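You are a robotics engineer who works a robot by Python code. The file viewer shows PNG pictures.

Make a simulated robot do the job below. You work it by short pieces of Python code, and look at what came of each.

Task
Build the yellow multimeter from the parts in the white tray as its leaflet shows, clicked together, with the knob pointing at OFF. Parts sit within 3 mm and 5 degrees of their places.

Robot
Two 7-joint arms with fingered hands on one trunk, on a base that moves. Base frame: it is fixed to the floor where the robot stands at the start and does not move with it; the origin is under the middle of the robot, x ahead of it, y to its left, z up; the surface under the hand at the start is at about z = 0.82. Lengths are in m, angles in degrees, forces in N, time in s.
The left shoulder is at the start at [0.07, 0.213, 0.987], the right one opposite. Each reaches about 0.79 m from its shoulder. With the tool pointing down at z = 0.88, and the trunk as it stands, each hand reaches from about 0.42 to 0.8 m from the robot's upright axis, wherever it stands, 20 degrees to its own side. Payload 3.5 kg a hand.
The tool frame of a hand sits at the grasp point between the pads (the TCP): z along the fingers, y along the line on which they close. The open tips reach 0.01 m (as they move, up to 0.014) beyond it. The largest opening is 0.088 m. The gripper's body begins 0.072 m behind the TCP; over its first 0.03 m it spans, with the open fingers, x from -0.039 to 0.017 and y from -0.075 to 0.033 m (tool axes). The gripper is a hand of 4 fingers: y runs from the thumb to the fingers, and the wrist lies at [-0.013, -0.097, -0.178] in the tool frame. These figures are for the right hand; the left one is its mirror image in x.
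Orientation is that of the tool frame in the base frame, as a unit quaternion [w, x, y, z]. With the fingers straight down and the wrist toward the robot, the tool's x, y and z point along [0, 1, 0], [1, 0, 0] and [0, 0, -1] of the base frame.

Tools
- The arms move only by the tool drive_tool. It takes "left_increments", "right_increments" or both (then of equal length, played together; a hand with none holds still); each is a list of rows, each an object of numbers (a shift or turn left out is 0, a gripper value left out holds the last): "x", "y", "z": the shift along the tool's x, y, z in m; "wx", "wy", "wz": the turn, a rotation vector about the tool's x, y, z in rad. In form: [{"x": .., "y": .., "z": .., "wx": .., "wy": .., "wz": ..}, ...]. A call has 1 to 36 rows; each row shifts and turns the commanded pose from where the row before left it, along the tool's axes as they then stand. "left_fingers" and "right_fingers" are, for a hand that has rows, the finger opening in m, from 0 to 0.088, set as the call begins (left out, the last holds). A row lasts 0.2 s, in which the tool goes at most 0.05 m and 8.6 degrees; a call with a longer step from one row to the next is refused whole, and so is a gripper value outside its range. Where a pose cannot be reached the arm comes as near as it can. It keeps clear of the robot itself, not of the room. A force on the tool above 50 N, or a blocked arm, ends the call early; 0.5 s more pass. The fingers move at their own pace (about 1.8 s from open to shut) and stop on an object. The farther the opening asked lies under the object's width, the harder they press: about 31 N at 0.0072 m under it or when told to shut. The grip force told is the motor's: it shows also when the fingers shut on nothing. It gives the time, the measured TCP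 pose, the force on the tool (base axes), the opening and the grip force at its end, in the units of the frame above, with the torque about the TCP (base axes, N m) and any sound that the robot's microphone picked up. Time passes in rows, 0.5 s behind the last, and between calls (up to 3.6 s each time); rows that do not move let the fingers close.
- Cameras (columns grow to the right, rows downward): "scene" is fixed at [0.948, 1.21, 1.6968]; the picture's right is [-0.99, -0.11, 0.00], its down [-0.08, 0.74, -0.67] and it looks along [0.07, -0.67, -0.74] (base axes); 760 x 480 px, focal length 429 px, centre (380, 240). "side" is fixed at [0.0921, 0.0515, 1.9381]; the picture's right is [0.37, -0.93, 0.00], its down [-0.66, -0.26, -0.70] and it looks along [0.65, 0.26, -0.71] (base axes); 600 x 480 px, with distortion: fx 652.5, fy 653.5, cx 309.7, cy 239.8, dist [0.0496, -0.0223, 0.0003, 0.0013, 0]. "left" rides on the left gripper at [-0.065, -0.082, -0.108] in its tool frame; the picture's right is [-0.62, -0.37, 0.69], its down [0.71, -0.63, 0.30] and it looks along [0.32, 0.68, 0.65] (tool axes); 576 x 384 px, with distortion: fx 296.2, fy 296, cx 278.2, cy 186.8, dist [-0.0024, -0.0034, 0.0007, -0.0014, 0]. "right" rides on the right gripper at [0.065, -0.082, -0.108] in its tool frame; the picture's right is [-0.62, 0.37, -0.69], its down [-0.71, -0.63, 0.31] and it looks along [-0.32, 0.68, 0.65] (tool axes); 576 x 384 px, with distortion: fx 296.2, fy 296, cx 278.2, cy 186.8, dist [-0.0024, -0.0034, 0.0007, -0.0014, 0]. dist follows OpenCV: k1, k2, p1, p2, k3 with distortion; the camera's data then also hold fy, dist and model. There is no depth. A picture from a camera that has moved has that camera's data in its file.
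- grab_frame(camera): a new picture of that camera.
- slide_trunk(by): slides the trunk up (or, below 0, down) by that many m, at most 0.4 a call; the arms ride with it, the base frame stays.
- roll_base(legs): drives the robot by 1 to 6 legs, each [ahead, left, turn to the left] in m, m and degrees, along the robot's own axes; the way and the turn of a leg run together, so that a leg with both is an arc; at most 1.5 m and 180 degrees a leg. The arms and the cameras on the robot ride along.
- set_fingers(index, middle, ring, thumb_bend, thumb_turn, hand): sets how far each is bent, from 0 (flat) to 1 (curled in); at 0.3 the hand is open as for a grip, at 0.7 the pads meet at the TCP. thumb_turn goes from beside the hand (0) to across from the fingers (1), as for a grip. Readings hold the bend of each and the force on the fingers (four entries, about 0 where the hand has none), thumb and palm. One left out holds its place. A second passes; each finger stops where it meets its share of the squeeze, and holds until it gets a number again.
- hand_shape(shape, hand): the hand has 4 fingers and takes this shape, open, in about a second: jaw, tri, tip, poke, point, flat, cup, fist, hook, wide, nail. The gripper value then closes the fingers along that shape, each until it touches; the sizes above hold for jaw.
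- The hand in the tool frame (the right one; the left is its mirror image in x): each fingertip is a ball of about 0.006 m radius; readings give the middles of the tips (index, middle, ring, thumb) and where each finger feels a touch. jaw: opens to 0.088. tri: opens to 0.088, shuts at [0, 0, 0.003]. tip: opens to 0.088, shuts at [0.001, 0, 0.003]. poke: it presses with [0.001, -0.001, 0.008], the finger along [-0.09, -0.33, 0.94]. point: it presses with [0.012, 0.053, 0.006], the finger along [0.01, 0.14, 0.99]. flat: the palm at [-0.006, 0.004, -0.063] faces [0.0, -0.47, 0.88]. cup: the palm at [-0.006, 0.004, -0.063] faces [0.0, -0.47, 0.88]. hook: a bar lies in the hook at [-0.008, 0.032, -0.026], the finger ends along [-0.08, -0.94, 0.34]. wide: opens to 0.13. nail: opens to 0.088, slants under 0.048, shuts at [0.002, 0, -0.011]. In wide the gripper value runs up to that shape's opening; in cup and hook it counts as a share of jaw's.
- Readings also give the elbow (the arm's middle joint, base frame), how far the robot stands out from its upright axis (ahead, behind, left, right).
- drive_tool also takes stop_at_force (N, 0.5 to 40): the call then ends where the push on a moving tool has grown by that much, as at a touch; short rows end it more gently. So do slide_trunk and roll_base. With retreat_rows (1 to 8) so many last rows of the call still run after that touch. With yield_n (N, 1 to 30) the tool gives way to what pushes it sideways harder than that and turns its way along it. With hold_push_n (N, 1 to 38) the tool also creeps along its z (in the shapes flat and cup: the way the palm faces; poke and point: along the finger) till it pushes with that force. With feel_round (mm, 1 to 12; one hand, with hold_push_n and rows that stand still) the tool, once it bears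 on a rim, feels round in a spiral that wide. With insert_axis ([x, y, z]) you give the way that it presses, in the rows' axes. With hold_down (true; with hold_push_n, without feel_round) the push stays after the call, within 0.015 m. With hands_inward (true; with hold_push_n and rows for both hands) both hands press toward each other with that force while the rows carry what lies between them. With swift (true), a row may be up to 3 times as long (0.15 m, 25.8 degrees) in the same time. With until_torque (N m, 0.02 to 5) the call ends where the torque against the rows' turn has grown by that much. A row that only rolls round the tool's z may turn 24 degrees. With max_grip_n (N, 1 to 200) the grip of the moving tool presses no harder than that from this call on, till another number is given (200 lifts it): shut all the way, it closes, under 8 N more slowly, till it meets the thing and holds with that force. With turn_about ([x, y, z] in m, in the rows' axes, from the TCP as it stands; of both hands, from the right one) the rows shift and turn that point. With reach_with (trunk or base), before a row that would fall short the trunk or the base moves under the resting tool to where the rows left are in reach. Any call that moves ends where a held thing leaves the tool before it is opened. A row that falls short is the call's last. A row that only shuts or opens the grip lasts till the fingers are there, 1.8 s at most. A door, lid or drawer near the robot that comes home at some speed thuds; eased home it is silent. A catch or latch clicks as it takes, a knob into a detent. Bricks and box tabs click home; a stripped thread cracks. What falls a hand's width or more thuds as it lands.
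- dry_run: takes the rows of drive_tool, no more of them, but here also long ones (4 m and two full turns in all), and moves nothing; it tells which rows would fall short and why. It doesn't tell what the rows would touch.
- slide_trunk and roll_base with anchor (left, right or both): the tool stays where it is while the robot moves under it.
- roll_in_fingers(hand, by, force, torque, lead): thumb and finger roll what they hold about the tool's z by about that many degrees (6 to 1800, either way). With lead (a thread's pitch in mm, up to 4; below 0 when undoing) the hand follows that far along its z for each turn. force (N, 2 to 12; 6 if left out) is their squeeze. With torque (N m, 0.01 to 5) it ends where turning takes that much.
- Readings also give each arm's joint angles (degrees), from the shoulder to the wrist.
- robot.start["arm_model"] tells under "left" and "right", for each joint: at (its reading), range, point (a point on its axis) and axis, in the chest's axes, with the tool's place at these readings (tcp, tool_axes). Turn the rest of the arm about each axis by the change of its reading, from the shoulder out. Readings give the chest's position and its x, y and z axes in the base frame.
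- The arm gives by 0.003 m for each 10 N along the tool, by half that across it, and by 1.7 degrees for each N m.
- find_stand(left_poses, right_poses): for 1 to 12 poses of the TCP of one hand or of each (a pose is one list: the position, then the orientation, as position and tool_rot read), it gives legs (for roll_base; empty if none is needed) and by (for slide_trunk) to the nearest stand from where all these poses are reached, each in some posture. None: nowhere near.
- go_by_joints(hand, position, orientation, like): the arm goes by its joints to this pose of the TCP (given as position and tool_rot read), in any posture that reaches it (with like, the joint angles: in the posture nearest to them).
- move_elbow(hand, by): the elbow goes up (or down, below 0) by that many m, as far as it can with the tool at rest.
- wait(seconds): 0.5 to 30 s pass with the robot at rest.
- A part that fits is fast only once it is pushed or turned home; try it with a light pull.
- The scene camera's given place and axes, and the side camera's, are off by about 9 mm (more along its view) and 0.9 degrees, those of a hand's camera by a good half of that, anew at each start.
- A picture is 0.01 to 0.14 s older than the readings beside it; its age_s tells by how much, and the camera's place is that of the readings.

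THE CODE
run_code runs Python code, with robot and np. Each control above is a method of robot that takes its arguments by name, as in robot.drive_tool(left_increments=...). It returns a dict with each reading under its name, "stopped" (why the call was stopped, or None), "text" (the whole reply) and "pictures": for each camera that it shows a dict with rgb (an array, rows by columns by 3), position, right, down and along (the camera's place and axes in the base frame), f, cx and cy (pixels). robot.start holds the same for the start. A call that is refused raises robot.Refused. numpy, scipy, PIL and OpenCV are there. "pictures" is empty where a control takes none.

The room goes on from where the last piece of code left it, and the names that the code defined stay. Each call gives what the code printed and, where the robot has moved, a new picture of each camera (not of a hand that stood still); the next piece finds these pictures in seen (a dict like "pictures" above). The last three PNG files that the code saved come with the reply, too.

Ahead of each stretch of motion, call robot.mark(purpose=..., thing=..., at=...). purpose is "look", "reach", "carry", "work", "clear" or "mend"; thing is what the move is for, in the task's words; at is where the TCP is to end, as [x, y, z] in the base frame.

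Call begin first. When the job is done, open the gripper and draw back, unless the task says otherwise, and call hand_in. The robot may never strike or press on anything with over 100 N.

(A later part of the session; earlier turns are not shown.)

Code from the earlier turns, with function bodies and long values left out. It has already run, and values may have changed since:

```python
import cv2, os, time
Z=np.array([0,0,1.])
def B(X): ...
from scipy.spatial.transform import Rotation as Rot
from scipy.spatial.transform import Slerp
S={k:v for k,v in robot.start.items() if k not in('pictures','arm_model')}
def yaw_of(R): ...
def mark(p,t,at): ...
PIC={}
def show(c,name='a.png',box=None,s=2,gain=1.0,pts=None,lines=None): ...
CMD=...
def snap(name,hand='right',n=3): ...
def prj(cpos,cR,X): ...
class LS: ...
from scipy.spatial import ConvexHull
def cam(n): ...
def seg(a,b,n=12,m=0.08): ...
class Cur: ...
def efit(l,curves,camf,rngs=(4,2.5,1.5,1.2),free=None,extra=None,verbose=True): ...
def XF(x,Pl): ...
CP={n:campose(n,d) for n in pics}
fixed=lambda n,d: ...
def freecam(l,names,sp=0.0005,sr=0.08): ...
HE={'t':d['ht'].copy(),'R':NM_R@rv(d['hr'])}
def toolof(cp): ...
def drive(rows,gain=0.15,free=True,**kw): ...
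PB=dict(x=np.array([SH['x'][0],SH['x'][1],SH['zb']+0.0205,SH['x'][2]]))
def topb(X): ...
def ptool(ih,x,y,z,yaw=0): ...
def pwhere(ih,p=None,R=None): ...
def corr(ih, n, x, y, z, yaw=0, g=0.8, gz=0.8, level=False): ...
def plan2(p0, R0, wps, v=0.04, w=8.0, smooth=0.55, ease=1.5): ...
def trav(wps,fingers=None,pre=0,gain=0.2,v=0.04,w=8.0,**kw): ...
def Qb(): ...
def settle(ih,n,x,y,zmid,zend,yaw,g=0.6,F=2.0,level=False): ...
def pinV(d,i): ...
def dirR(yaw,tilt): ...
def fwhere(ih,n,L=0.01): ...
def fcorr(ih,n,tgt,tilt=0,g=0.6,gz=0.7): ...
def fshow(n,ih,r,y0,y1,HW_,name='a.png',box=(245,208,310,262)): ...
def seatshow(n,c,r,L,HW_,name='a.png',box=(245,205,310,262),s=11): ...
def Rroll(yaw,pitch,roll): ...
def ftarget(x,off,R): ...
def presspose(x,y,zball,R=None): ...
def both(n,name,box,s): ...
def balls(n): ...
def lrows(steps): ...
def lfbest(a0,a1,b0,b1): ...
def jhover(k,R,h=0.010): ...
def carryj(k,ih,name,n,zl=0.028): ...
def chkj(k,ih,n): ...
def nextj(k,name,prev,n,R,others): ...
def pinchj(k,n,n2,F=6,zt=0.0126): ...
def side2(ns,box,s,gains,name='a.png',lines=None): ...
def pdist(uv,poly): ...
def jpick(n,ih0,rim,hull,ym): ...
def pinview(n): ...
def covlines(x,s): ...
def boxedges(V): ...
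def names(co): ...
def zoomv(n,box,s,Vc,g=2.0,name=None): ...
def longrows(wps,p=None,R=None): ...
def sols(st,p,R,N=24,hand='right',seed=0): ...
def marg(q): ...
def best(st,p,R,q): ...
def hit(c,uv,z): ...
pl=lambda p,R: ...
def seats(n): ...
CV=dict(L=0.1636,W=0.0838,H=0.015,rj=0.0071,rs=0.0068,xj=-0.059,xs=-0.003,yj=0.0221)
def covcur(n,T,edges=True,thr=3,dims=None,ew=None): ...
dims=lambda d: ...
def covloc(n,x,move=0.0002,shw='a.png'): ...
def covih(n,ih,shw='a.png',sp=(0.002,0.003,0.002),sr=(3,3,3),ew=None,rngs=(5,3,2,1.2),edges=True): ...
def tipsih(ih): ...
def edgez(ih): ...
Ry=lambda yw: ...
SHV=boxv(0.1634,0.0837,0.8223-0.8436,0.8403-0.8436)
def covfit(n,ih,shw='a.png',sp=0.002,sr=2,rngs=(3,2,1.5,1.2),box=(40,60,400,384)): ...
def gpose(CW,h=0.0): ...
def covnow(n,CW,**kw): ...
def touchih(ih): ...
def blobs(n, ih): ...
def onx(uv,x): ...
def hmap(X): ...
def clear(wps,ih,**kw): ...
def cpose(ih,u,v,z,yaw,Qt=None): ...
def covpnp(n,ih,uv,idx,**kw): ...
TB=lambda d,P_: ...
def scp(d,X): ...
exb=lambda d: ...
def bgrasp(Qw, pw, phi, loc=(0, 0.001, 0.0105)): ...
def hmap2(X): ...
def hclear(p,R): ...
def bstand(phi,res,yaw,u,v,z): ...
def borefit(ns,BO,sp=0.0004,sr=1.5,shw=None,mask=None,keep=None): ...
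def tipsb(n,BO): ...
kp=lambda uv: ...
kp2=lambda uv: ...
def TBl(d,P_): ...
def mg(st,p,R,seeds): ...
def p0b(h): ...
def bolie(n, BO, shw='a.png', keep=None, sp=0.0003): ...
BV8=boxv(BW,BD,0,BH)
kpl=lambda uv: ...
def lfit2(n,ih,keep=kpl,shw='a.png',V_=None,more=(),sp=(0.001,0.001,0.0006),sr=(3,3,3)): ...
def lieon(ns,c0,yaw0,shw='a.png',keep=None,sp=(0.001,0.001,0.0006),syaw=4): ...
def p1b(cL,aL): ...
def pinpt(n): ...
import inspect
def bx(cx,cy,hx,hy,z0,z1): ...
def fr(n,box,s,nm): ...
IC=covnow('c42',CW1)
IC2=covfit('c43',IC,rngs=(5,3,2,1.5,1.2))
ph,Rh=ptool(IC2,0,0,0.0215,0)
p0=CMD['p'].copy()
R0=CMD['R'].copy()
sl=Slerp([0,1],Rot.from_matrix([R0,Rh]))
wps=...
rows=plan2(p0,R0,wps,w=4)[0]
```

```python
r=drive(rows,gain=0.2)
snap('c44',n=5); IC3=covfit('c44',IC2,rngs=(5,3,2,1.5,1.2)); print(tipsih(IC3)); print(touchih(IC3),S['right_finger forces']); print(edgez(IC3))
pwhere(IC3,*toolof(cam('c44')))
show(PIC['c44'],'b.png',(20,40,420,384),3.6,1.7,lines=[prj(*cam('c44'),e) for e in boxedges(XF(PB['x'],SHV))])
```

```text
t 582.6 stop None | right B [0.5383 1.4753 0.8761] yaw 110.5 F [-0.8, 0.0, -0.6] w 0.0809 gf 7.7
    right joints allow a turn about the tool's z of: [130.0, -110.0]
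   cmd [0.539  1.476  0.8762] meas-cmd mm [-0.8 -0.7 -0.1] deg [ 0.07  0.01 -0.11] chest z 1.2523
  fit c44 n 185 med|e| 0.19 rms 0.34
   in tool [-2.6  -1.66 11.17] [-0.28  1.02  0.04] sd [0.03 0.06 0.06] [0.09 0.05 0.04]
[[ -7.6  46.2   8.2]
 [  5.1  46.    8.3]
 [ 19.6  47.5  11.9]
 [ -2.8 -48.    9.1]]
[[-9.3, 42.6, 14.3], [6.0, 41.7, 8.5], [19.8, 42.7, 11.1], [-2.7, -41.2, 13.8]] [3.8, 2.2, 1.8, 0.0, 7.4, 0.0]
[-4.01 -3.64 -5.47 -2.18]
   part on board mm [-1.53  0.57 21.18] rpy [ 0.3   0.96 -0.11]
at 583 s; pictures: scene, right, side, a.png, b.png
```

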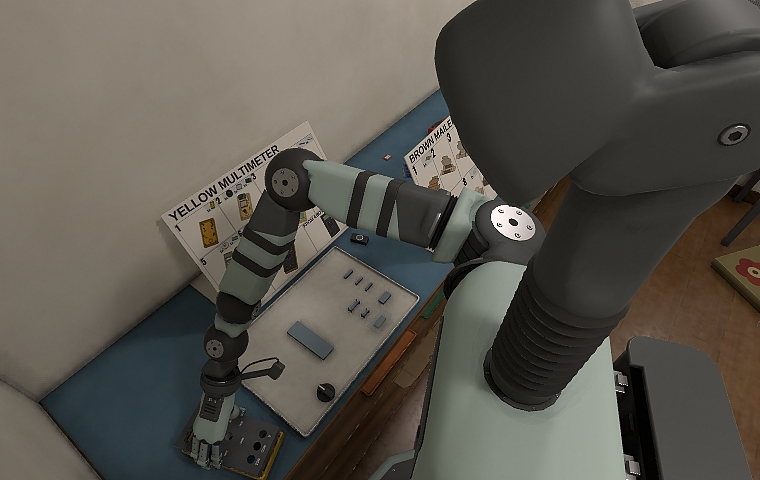

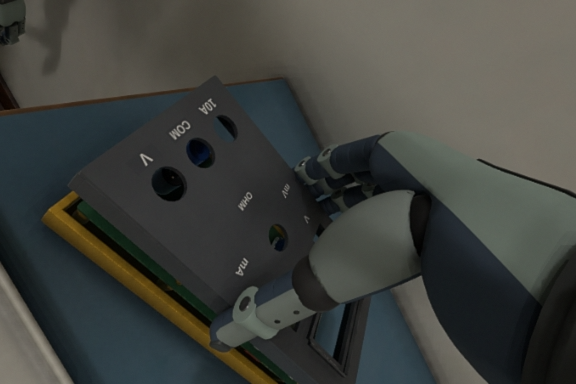

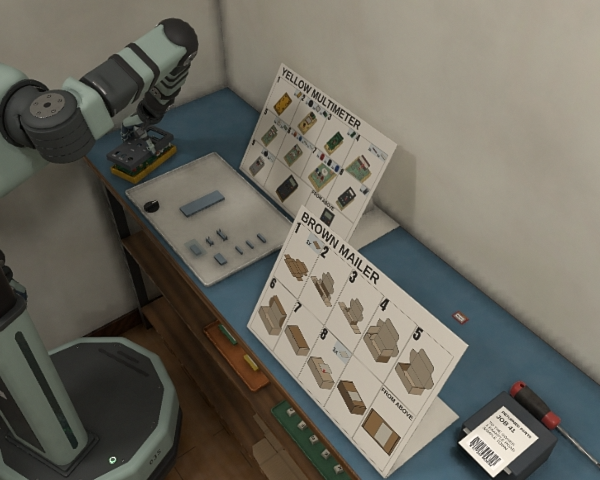

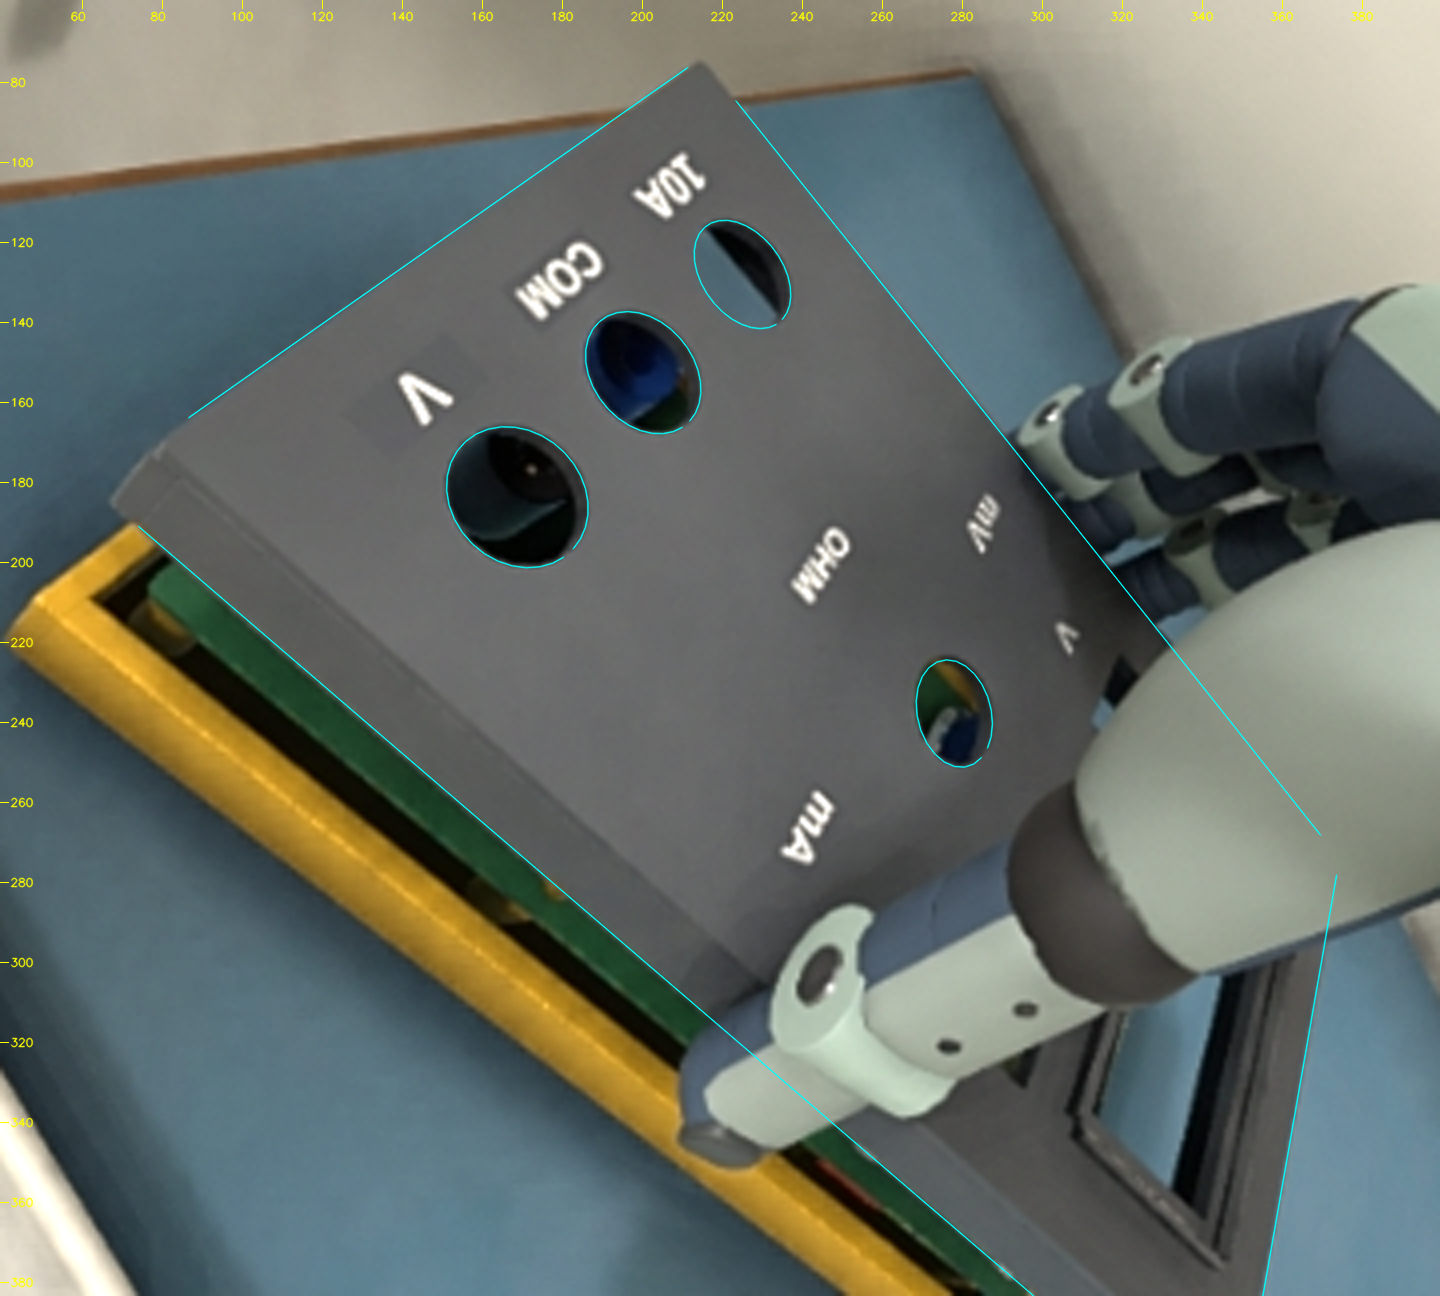

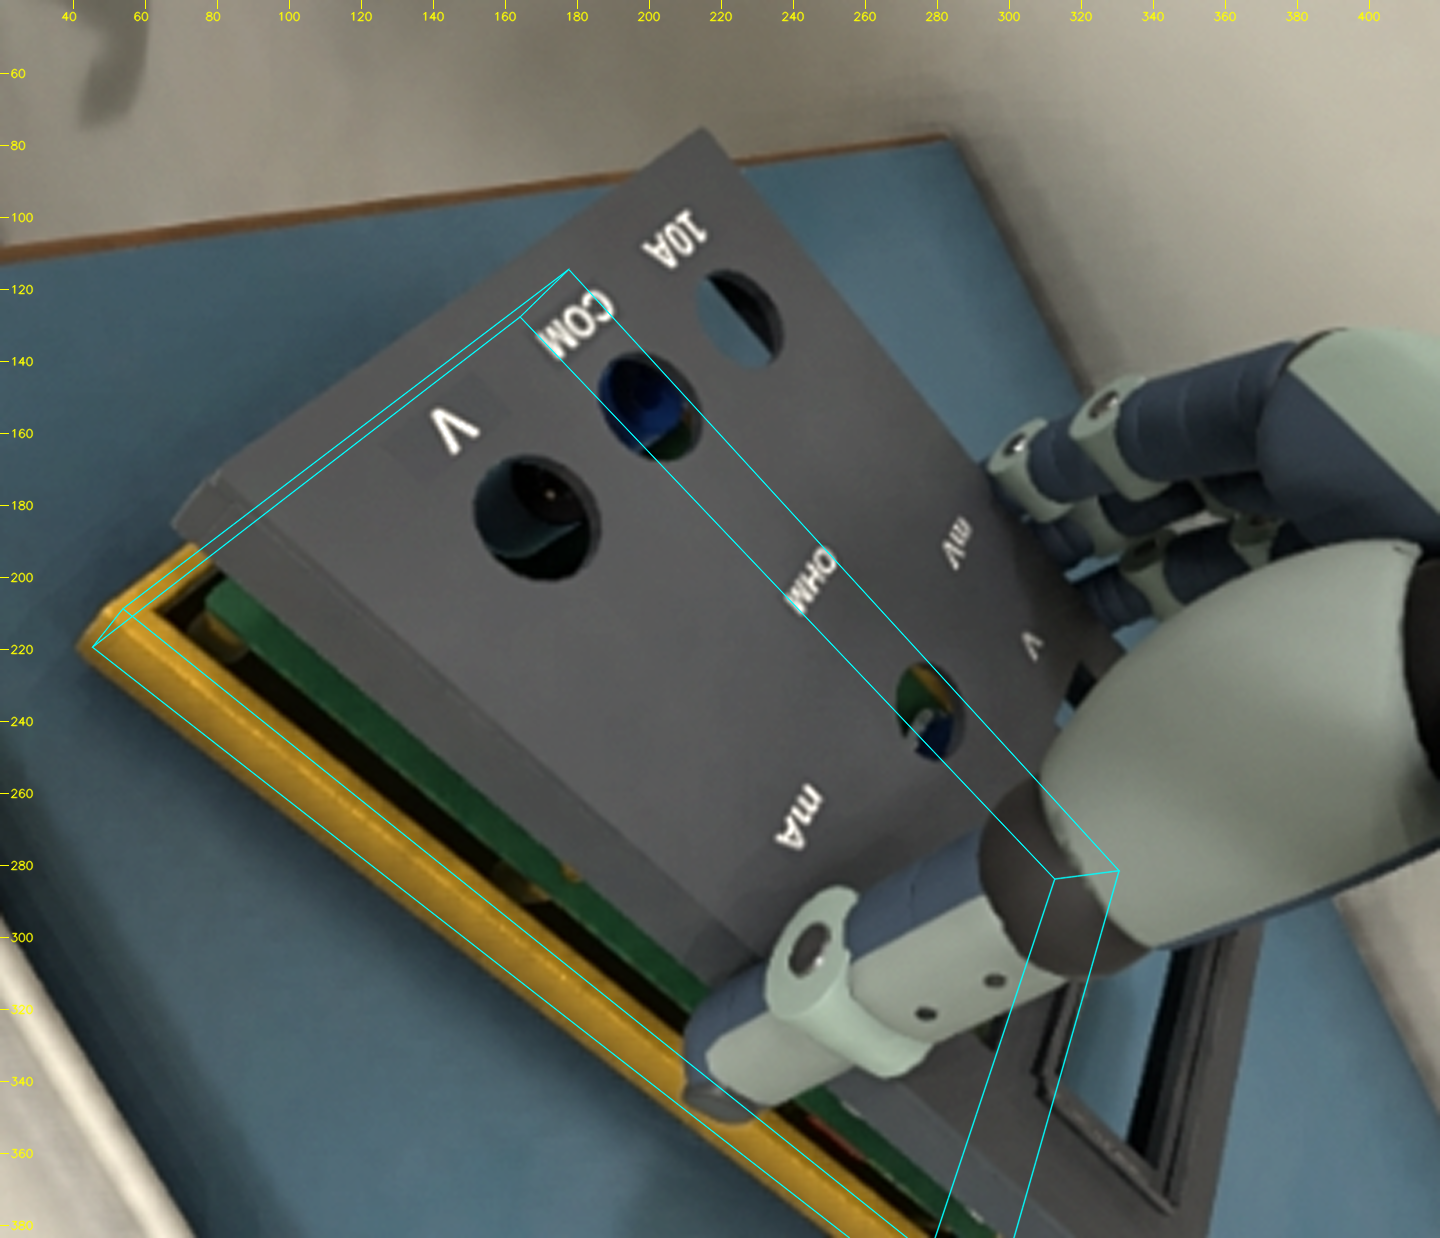

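```python
import dis
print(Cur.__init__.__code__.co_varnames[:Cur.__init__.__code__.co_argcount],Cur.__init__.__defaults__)
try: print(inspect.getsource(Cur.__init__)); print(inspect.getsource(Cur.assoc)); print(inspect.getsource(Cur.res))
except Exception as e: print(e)
for n in ['j13','j14','j15','j16','c1','c39','c33']:
    p,R=toolof(cam(n)); print(n,(topb(p)*1e3).round(0),round(yaw_of(R),1),np.degrees(np.arccos(-R[2,2])).round(1),n in CP)
show(PIC['c39'],'a.png',(10,10,300,300),5,1.7,lines=[prj(*cam('c39'),e) for e in boxedges(XF(PB['x'],SHV))])
```

```text
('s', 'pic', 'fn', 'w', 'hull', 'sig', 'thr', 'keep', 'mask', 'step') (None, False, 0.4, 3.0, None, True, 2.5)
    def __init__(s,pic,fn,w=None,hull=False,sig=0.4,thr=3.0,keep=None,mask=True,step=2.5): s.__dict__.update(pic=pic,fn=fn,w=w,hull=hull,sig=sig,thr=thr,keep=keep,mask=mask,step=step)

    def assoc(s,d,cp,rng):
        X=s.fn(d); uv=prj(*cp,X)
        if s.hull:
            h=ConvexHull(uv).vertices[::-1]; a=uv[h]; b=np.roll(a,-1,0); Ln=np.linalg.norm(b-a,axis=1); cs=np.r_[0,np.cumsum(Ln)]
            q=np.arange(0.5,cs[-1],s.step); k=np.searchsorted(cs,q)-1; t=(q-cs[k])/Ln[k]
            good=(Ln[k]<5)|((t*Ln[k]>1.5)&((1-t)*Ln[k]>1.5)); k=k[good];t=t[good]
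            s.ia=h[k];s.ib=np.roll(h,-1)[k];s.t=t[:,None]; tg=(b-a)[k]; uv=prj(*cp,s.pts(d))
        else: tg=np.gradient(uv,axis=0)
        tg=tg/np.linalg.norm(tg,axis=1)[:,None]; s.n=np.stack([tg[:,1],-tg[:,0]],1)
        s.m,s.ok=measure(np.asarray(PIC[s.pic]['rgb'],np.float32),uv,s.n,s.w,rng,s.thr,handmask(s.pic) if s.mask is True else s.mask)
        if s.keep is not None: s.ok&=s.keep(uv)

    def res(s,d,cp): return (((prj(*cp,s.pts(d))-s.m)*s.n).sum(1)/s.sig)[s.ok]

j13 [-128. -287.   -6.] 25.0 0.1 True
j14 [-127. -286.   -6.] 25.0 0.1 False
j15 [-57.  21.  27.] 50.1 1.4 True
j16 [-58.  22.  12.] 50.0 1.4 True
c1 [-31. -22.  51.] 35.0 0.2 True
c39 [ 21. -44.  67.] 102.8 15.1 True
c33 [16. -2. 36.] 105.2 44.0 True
at 583 s; pictures: a.png
```

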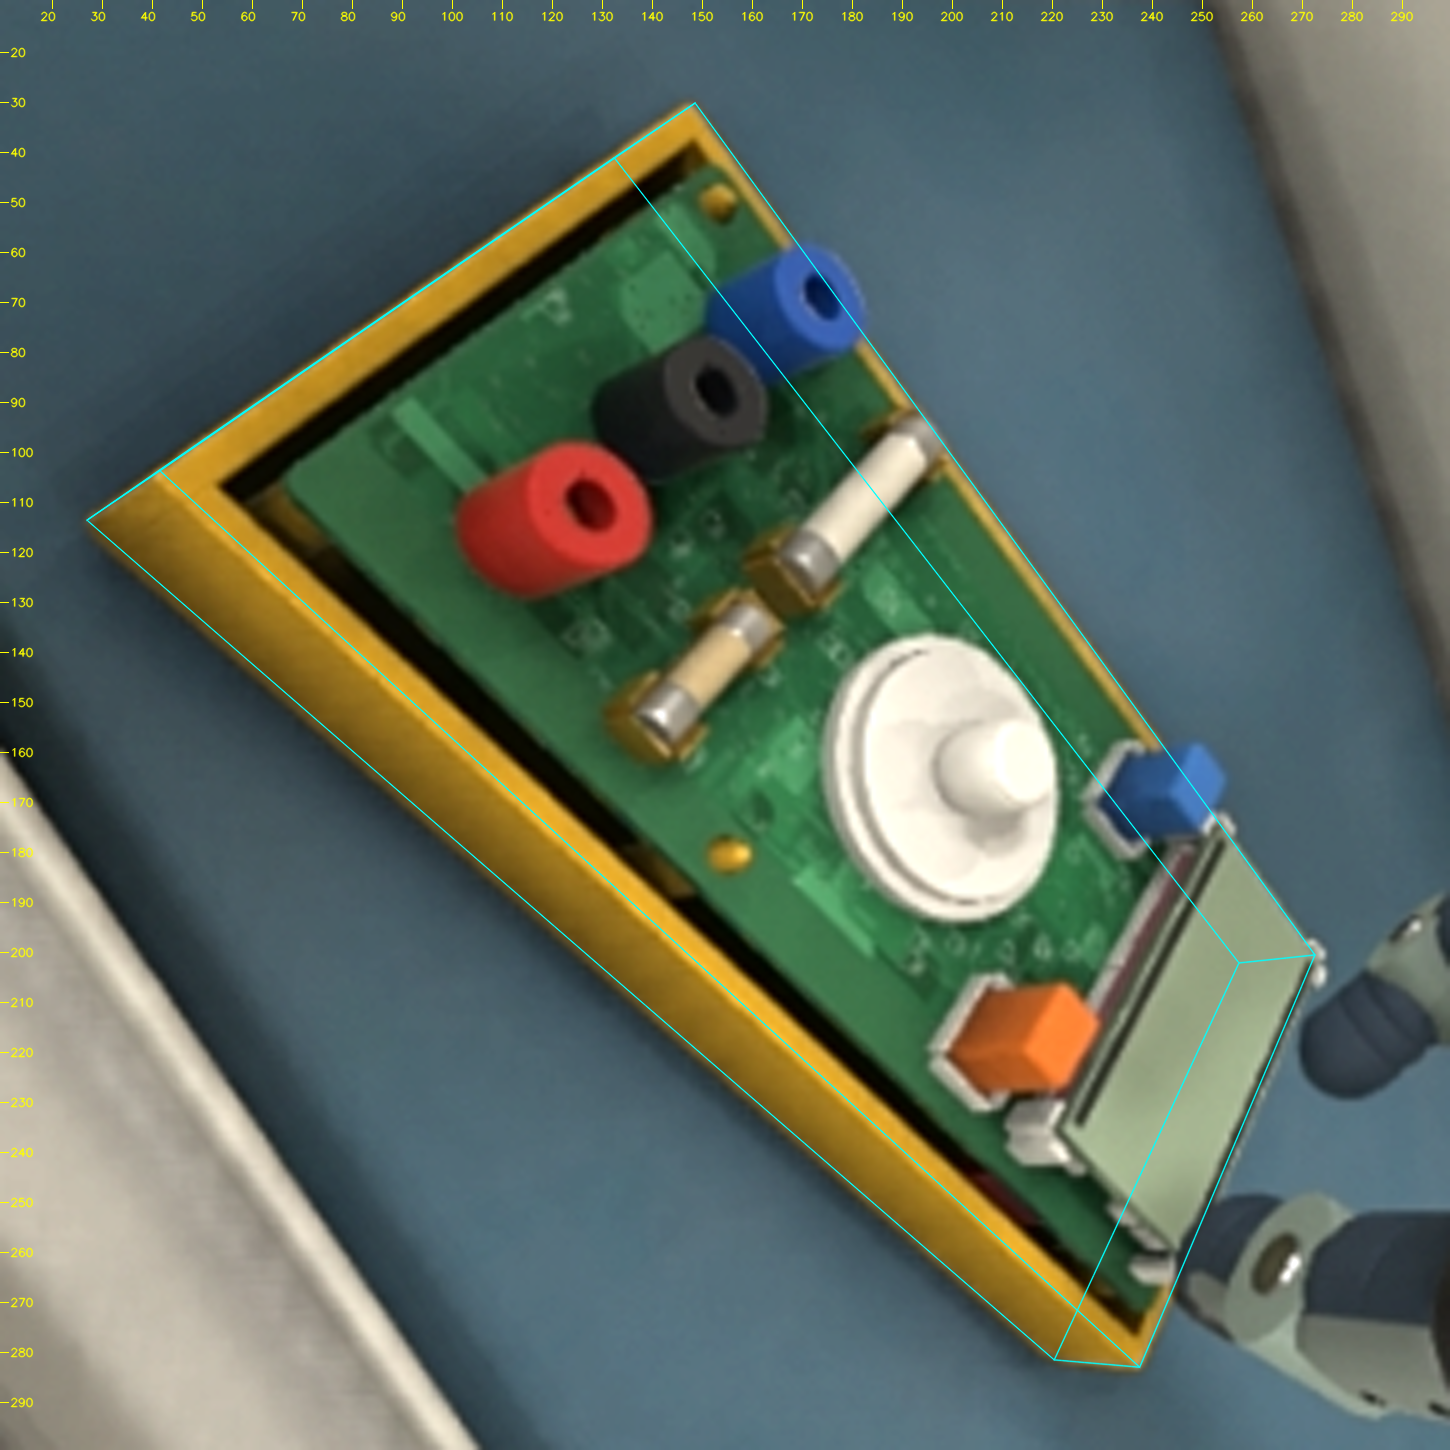

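```python
SE=dict(yb=0.04185,xo=0.0817,yi=0.03845,xi=0.0783,yo=0.04185)
def shcur(n,g,keep=None,xq=lambda d:PB['x'],far=False):
    T=lambda d,P_:XF(xq(d),P_)
    cs=[Cur(n,lambda d:T(d,seg([-0.0817,-g(d)['yb'],-0.0213],[0.0817,-g(d)['yb'],-0.0213],70,0.015)),None,thr=3,keep=keep),
        Cur(n,lambda d:T(d,seg([-g(d)['xo'],-0.0418,-0.0033],[-g(d)['xo'],0.0418,-0.0033],50,0.02)),None,thr=3,keep=keep),
        Cur(n,lambda d:T(d,seg([-0.078,-g(d)['yi'],-0.0033],[0.078,-g(d)['yi'],-0.0033],70,0.015)),None,thr=3,keep=keep),
        Cur(n,lambda d:T(d,seg([-g(d)['xi'],-0.038,-0.0033],[-g(d)['xi'],0.038,-0.0033],50,0.03)),None,thr=3,keep=keep),
        Cur(n,lambda d:T(d,seg([-0.0817,-0.0418,-0.0213],[-0.0817,-0.0418,-0.0033],8,0.12)),None,thr=3,keep=keep)]
    return cs
l=LS(); 
for k in SE: l.add(k,[SE[k]],0.001)
g=lambda d:{k:d[k][0] for k in SE}
cs=shcur('c39',g)[:4]; d=efit(l,cs,fixed,rngs=(2.5,1.5,1.2)); SE={k:float(d[k][0]) for k in SE}; print(SE)
def covmask(ih,m=2.5):
    V_=bx(0,0,CV['L']/2,CV['W']/2,0,0.015); uv=prj(HE['t'],HE['R'],V_@ih[1].T+ih[0]); h=uv[ConvexHull(uv).vertices].astype(np.float32)
    return lambda q:np.array([cv2.pointPolygonTest(h,(float(a),float(b)),True)<-m for a,b in q])
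def shfit(n,ih,shw='b.png',sp=0.0009,rngs=(5,3,2,1.5,1.2),box=(20,140,320,384)):
    CP.pop(n,None); l=LS(); cf=freecam(l,[n],sp,0.12); cs=shcur(n,lambda d:SE,keep=covmask(ih) if ih is not None else None)
    d=efit(l,cs,cf,rngs=rngs); CP[n]=cf(n,d); print('   cam',(Qb().T@d['dp'+n]*1e3).round(2),'sd',(l.sd['dp'+n]*1e3).round(2),np.degrees(d['dr'+n]).round(2),[int(c.ok.sum()) for c in cs])
    if shw: show(PIC[n],shw,box,4.5,1.7,lines=[prj(*CP[n],c.pts(d)) for c in cs]+[(L,(255,0,255)) for L in seats(n)[:3]]+[(prj(*CP[n],e),(255,0,255)) for e in boxedges(XF(PB['x'],BV8+[0.0244,0.0242,0]))])
shfit('c44',IC3,box=(20,110,320,384)); pwhere(IC3,*toolof(CP['c44']))
```

```text
fit c39 n 240 med|e| 0.15 rms 0.18
{'yb': 0.042571496074930944, 'xo': 0.08195654296769506, 'yi': 0.03903865768592921, 'xi': 0.07847131989560424, 'yo': 0.04185}
  fit c44 n 134 med|e| 0.06 rms 0.18
   cam [1.42 0.38 1.66] sd [0.08 0.23 0.62] [-0.15 -0.01 -0.13] [61, 6, 55, 4, 8]
   part on board mm [-0.1   0.92 22.85] rpy [ 0.15  0.92 -0.25]
at 583 s; pictures: b.png
```

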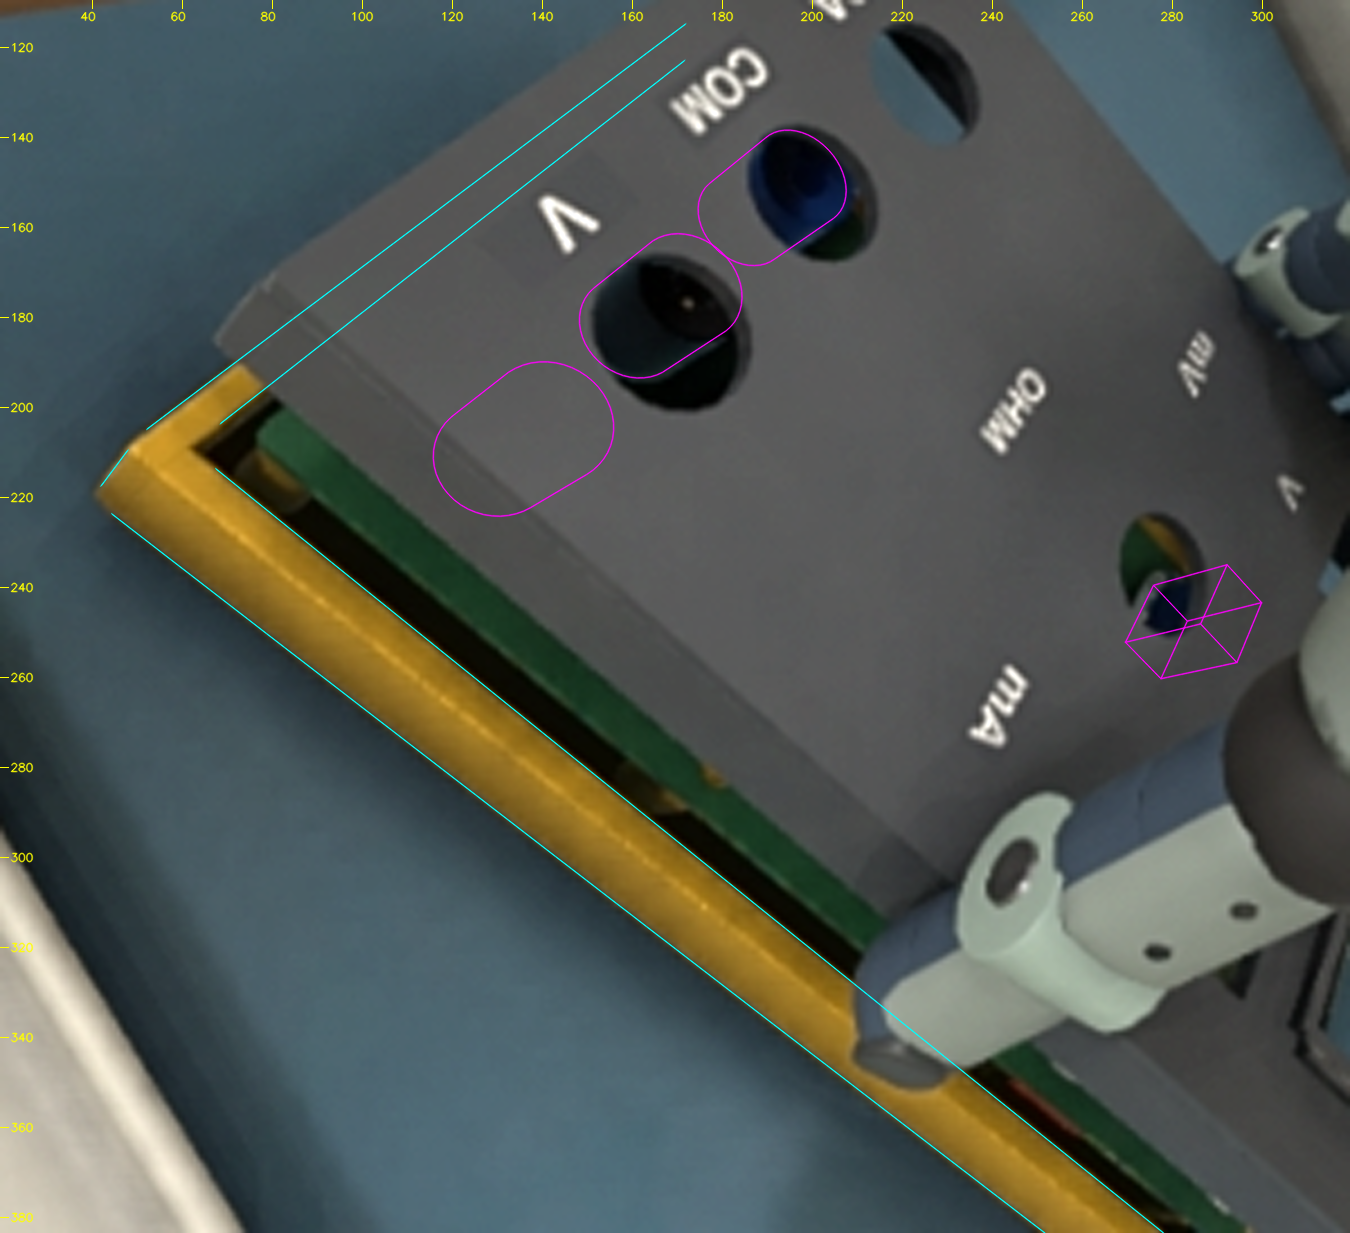

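```python
pc,Rc=corr(IC3,'c44',0,-0.0003,0.007,0,g=0.8,gz=0.8,level=True)
r=trav([(pc+Z*0.005,Rc,0.004),(pc,Rc,0.0025)],w=1.0,stop_at_force=2.5,free=False)
snap('c45',n=5); IC4=covfit('c45',IC3,rngs=(4,3,2,1.5,1.2)); print(touchih(IC4),S['right_finger forces']); print(edgez(IC4))
shfit('c45',IC4,box=(20,100,320,384)); pwhere(IC4,*toolof(CP['c45']))
```

```text
seen-cmd [0.2 0.8 1.5]
t 584.4 stop None | right B [0.5386 1.475  0.8607] yaw 110.9 F [-1.5, -0.1, -0.5] w 0.0809 gf 7.7
    right joints allow a turn about the tool's z of: [130.0, -100.0]
   cmd [0.5392 1.4749 0.8606] meas-cmd mm [-0.7  0.2  0.1] deg [-0.23  0.1   0.12] chest z 1.2523
  fit c45 n 185 med|e| 0.13 rms 0.26
   in tool [-2.61 -1.46 11.26] [-0.11 -0.04 -0.02] sd [0.03 0.06 0.06] [0.09 0.05 0.04]
[[-9.7, 42.2, 14.3], [5.3, 42.8, 8.6], [19.7, 42.2, 11.7], [-3.9, -40.9, 13.9]] [3.7, 2.3, 1.8, 0.0, 7.6, 0.1]
[-3.85 -3.63 -5.33 -2.15]
  fit c45 n 63 med|e| 0.04 rms 0.13
   cam [0.1  0.15 0.15] sd [0.07 0.28 0.86] [-0.01 -0.01 -0.02] [54, 1, 0, 0, 8]
   part on board mm [-0.47 -0.37  6.27] rpy [0.09 0.21 0.27]
at 584 s; pictures: scene, right, side, a.png, b.png
```

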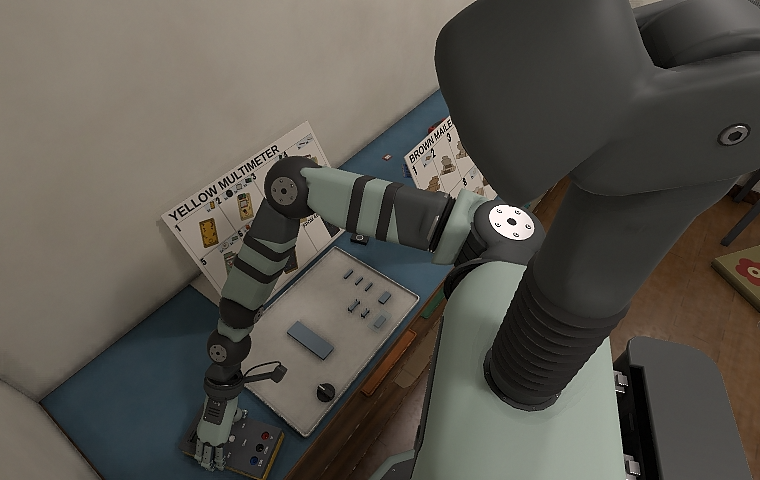

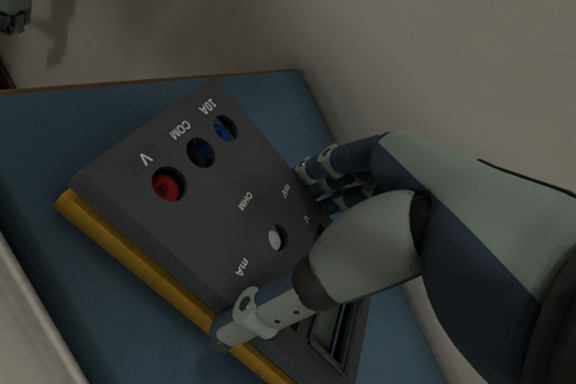

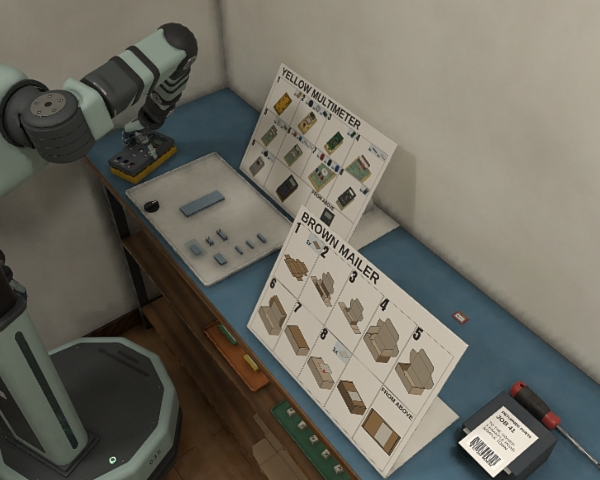

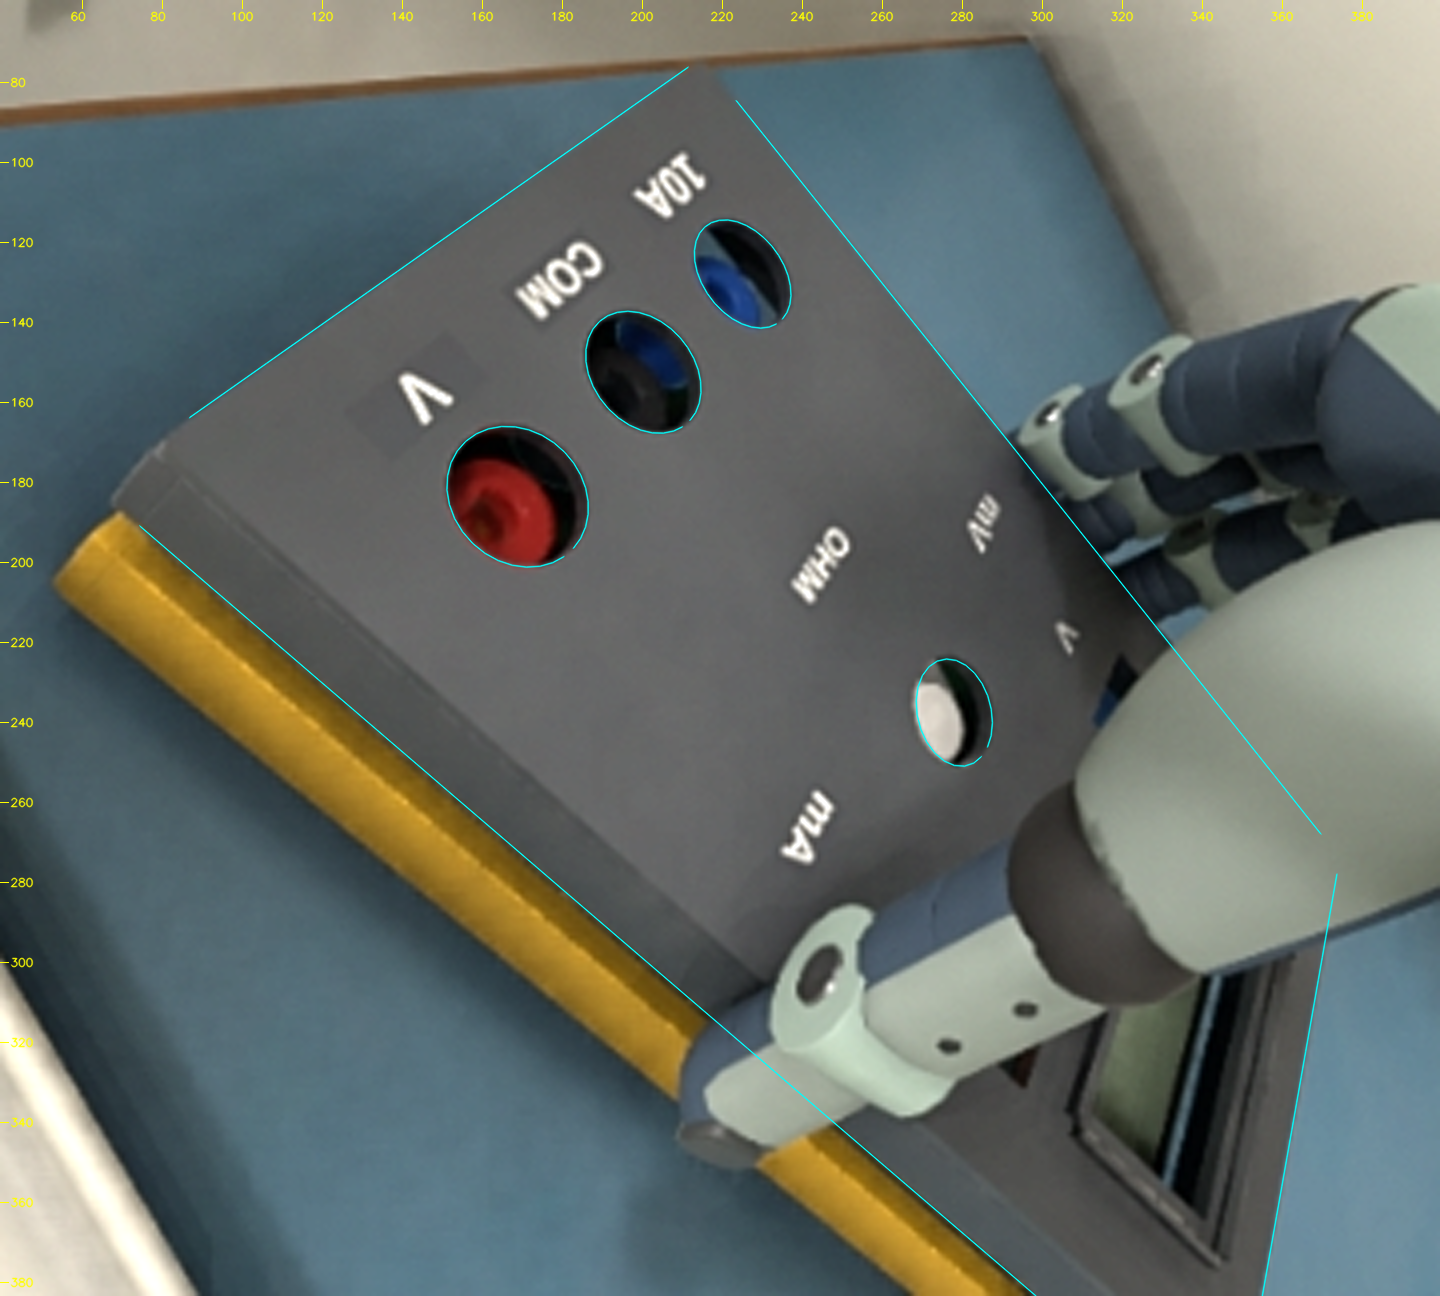

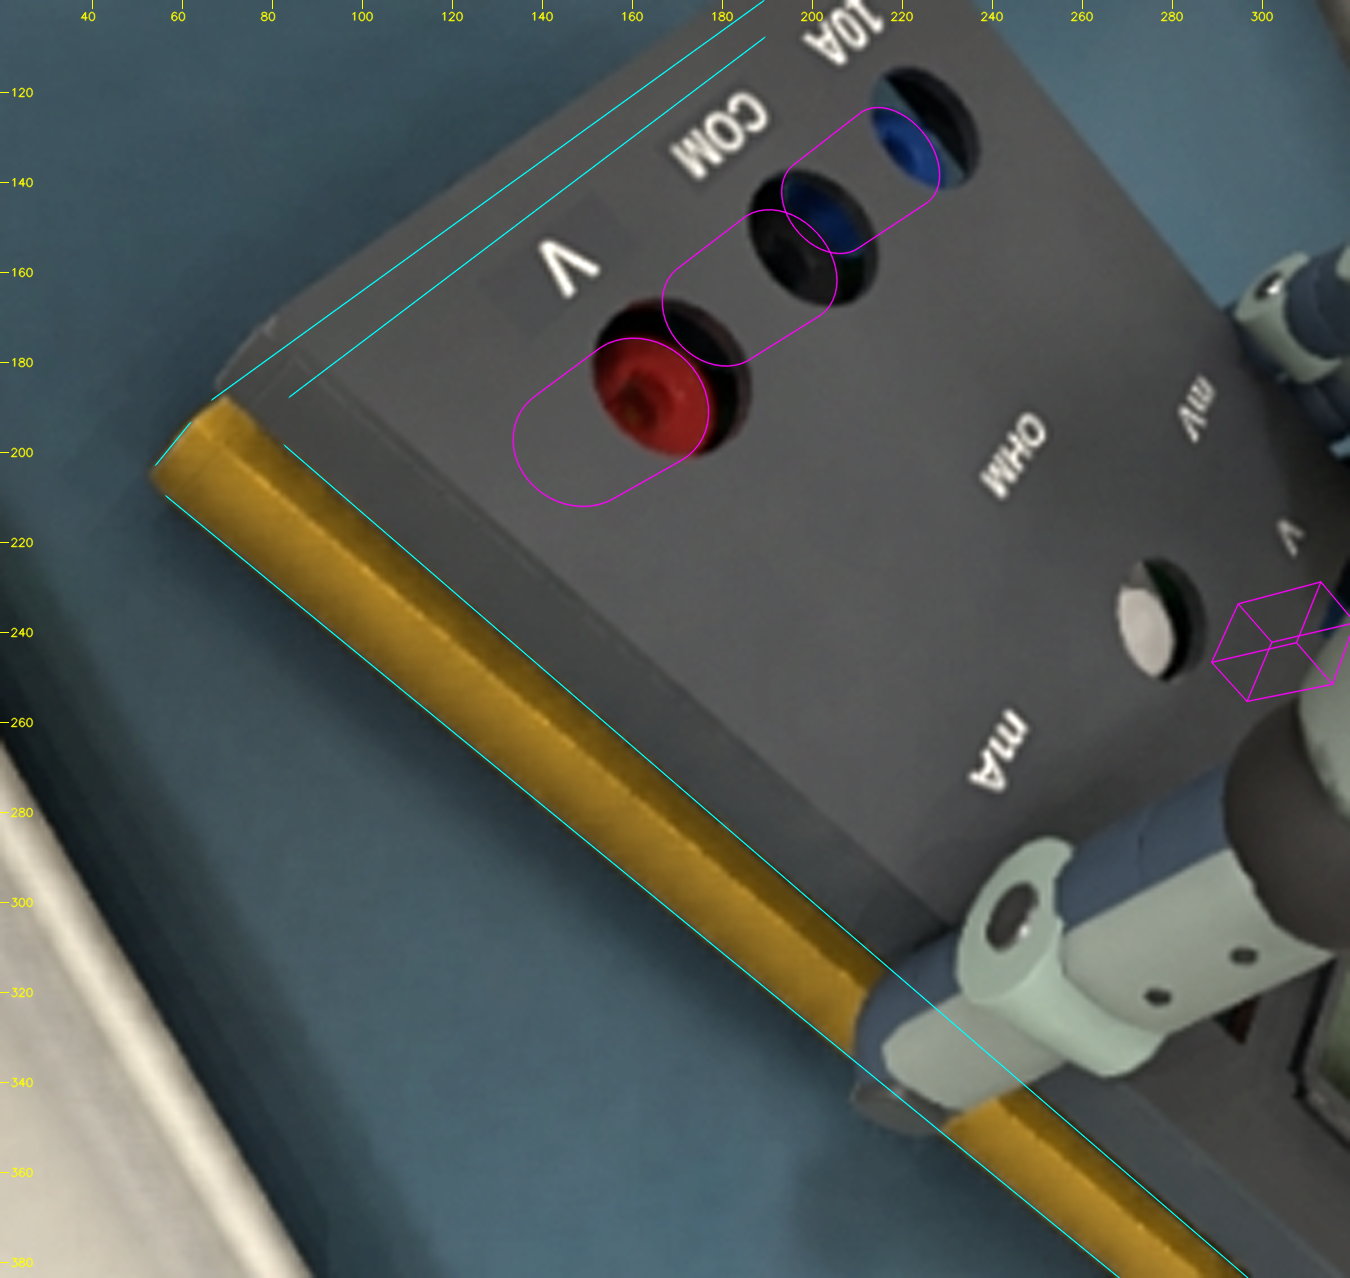

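```python
mark('work','cover',ptool(IC4,0,0,-0.0033,0)[0])
r=settle(IC4,'c45',0,-0.0003,0.0045,-0.0045,0,g=0.8,F=3.5,level=True)
snap('c46',n=5); IC5=covfit('c46',IC4,rngs=(4,3,2,1.5,1.2)); print(touchih(IC5),S['right_finger forces']); print(edgez(IC5))
shfit('c46',IC5,box=(20,80,320,384)); pwhere(IC5,*toolof(CP['c46']))
```

```text
seen-cmd [-0.2  0.3  0.5]
t 587.2 stop stopped in row 11 (right hand): the force on the tool changed by as much as was asked; the commanded pose now lies on the row's line, as far along as the tool got | right B [0.5384 1.4747 0.8538] yaw 110.5 F [0.8, -0.2, 0.3] w 0.0828 gf 7.7
    right joints allow a turn about the tool's z of: [130.0, -100.0] | heard: snap | stopped in row 11 (right hand): the force on the tool changed by as much as was asked; the commanded pose now lies on the row's line, as far along as the tool got
   cmd [0.5396 1.4751 0.8538] meas-cmd mm [-1.2 -0.4  0. ] deg [ 0.1   0.22 -0.07] chest z 1.2523
  fit c46 n 179 med|e| 0.20 rms 0.40
   in tool [-2.87 -2.47 11.78] [0.49 0.35 0.19] sd [0.03 0.06 0.06] [0.09 0.05 0.04]
[[-9.2, 42.0, 15.3], [5.2, 42.7, 8.9], [19.2, 42.7, 11.6], [-2.3, -41.4, 13.9]] [4.6, 1.6, 0.8, 0.0, 6.7, 0.0]
[-3.68 -2.75 -5.29 -1.14]
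  fit c46 n 61 med|e| 0.03 rms 0.05
   cam [0.94 0.85 0.2 ] sd [0.06 0.28 0.86] [ 0.01  0.03 -0.13] [53, 0, 0, 0, 8]
   part on board mm [ 0.38 -1.11 -1.1 ] rpy [-0.27  0.31 -0.43]
at 587 s; pictures: scene, right, side, a.png, b.png
```

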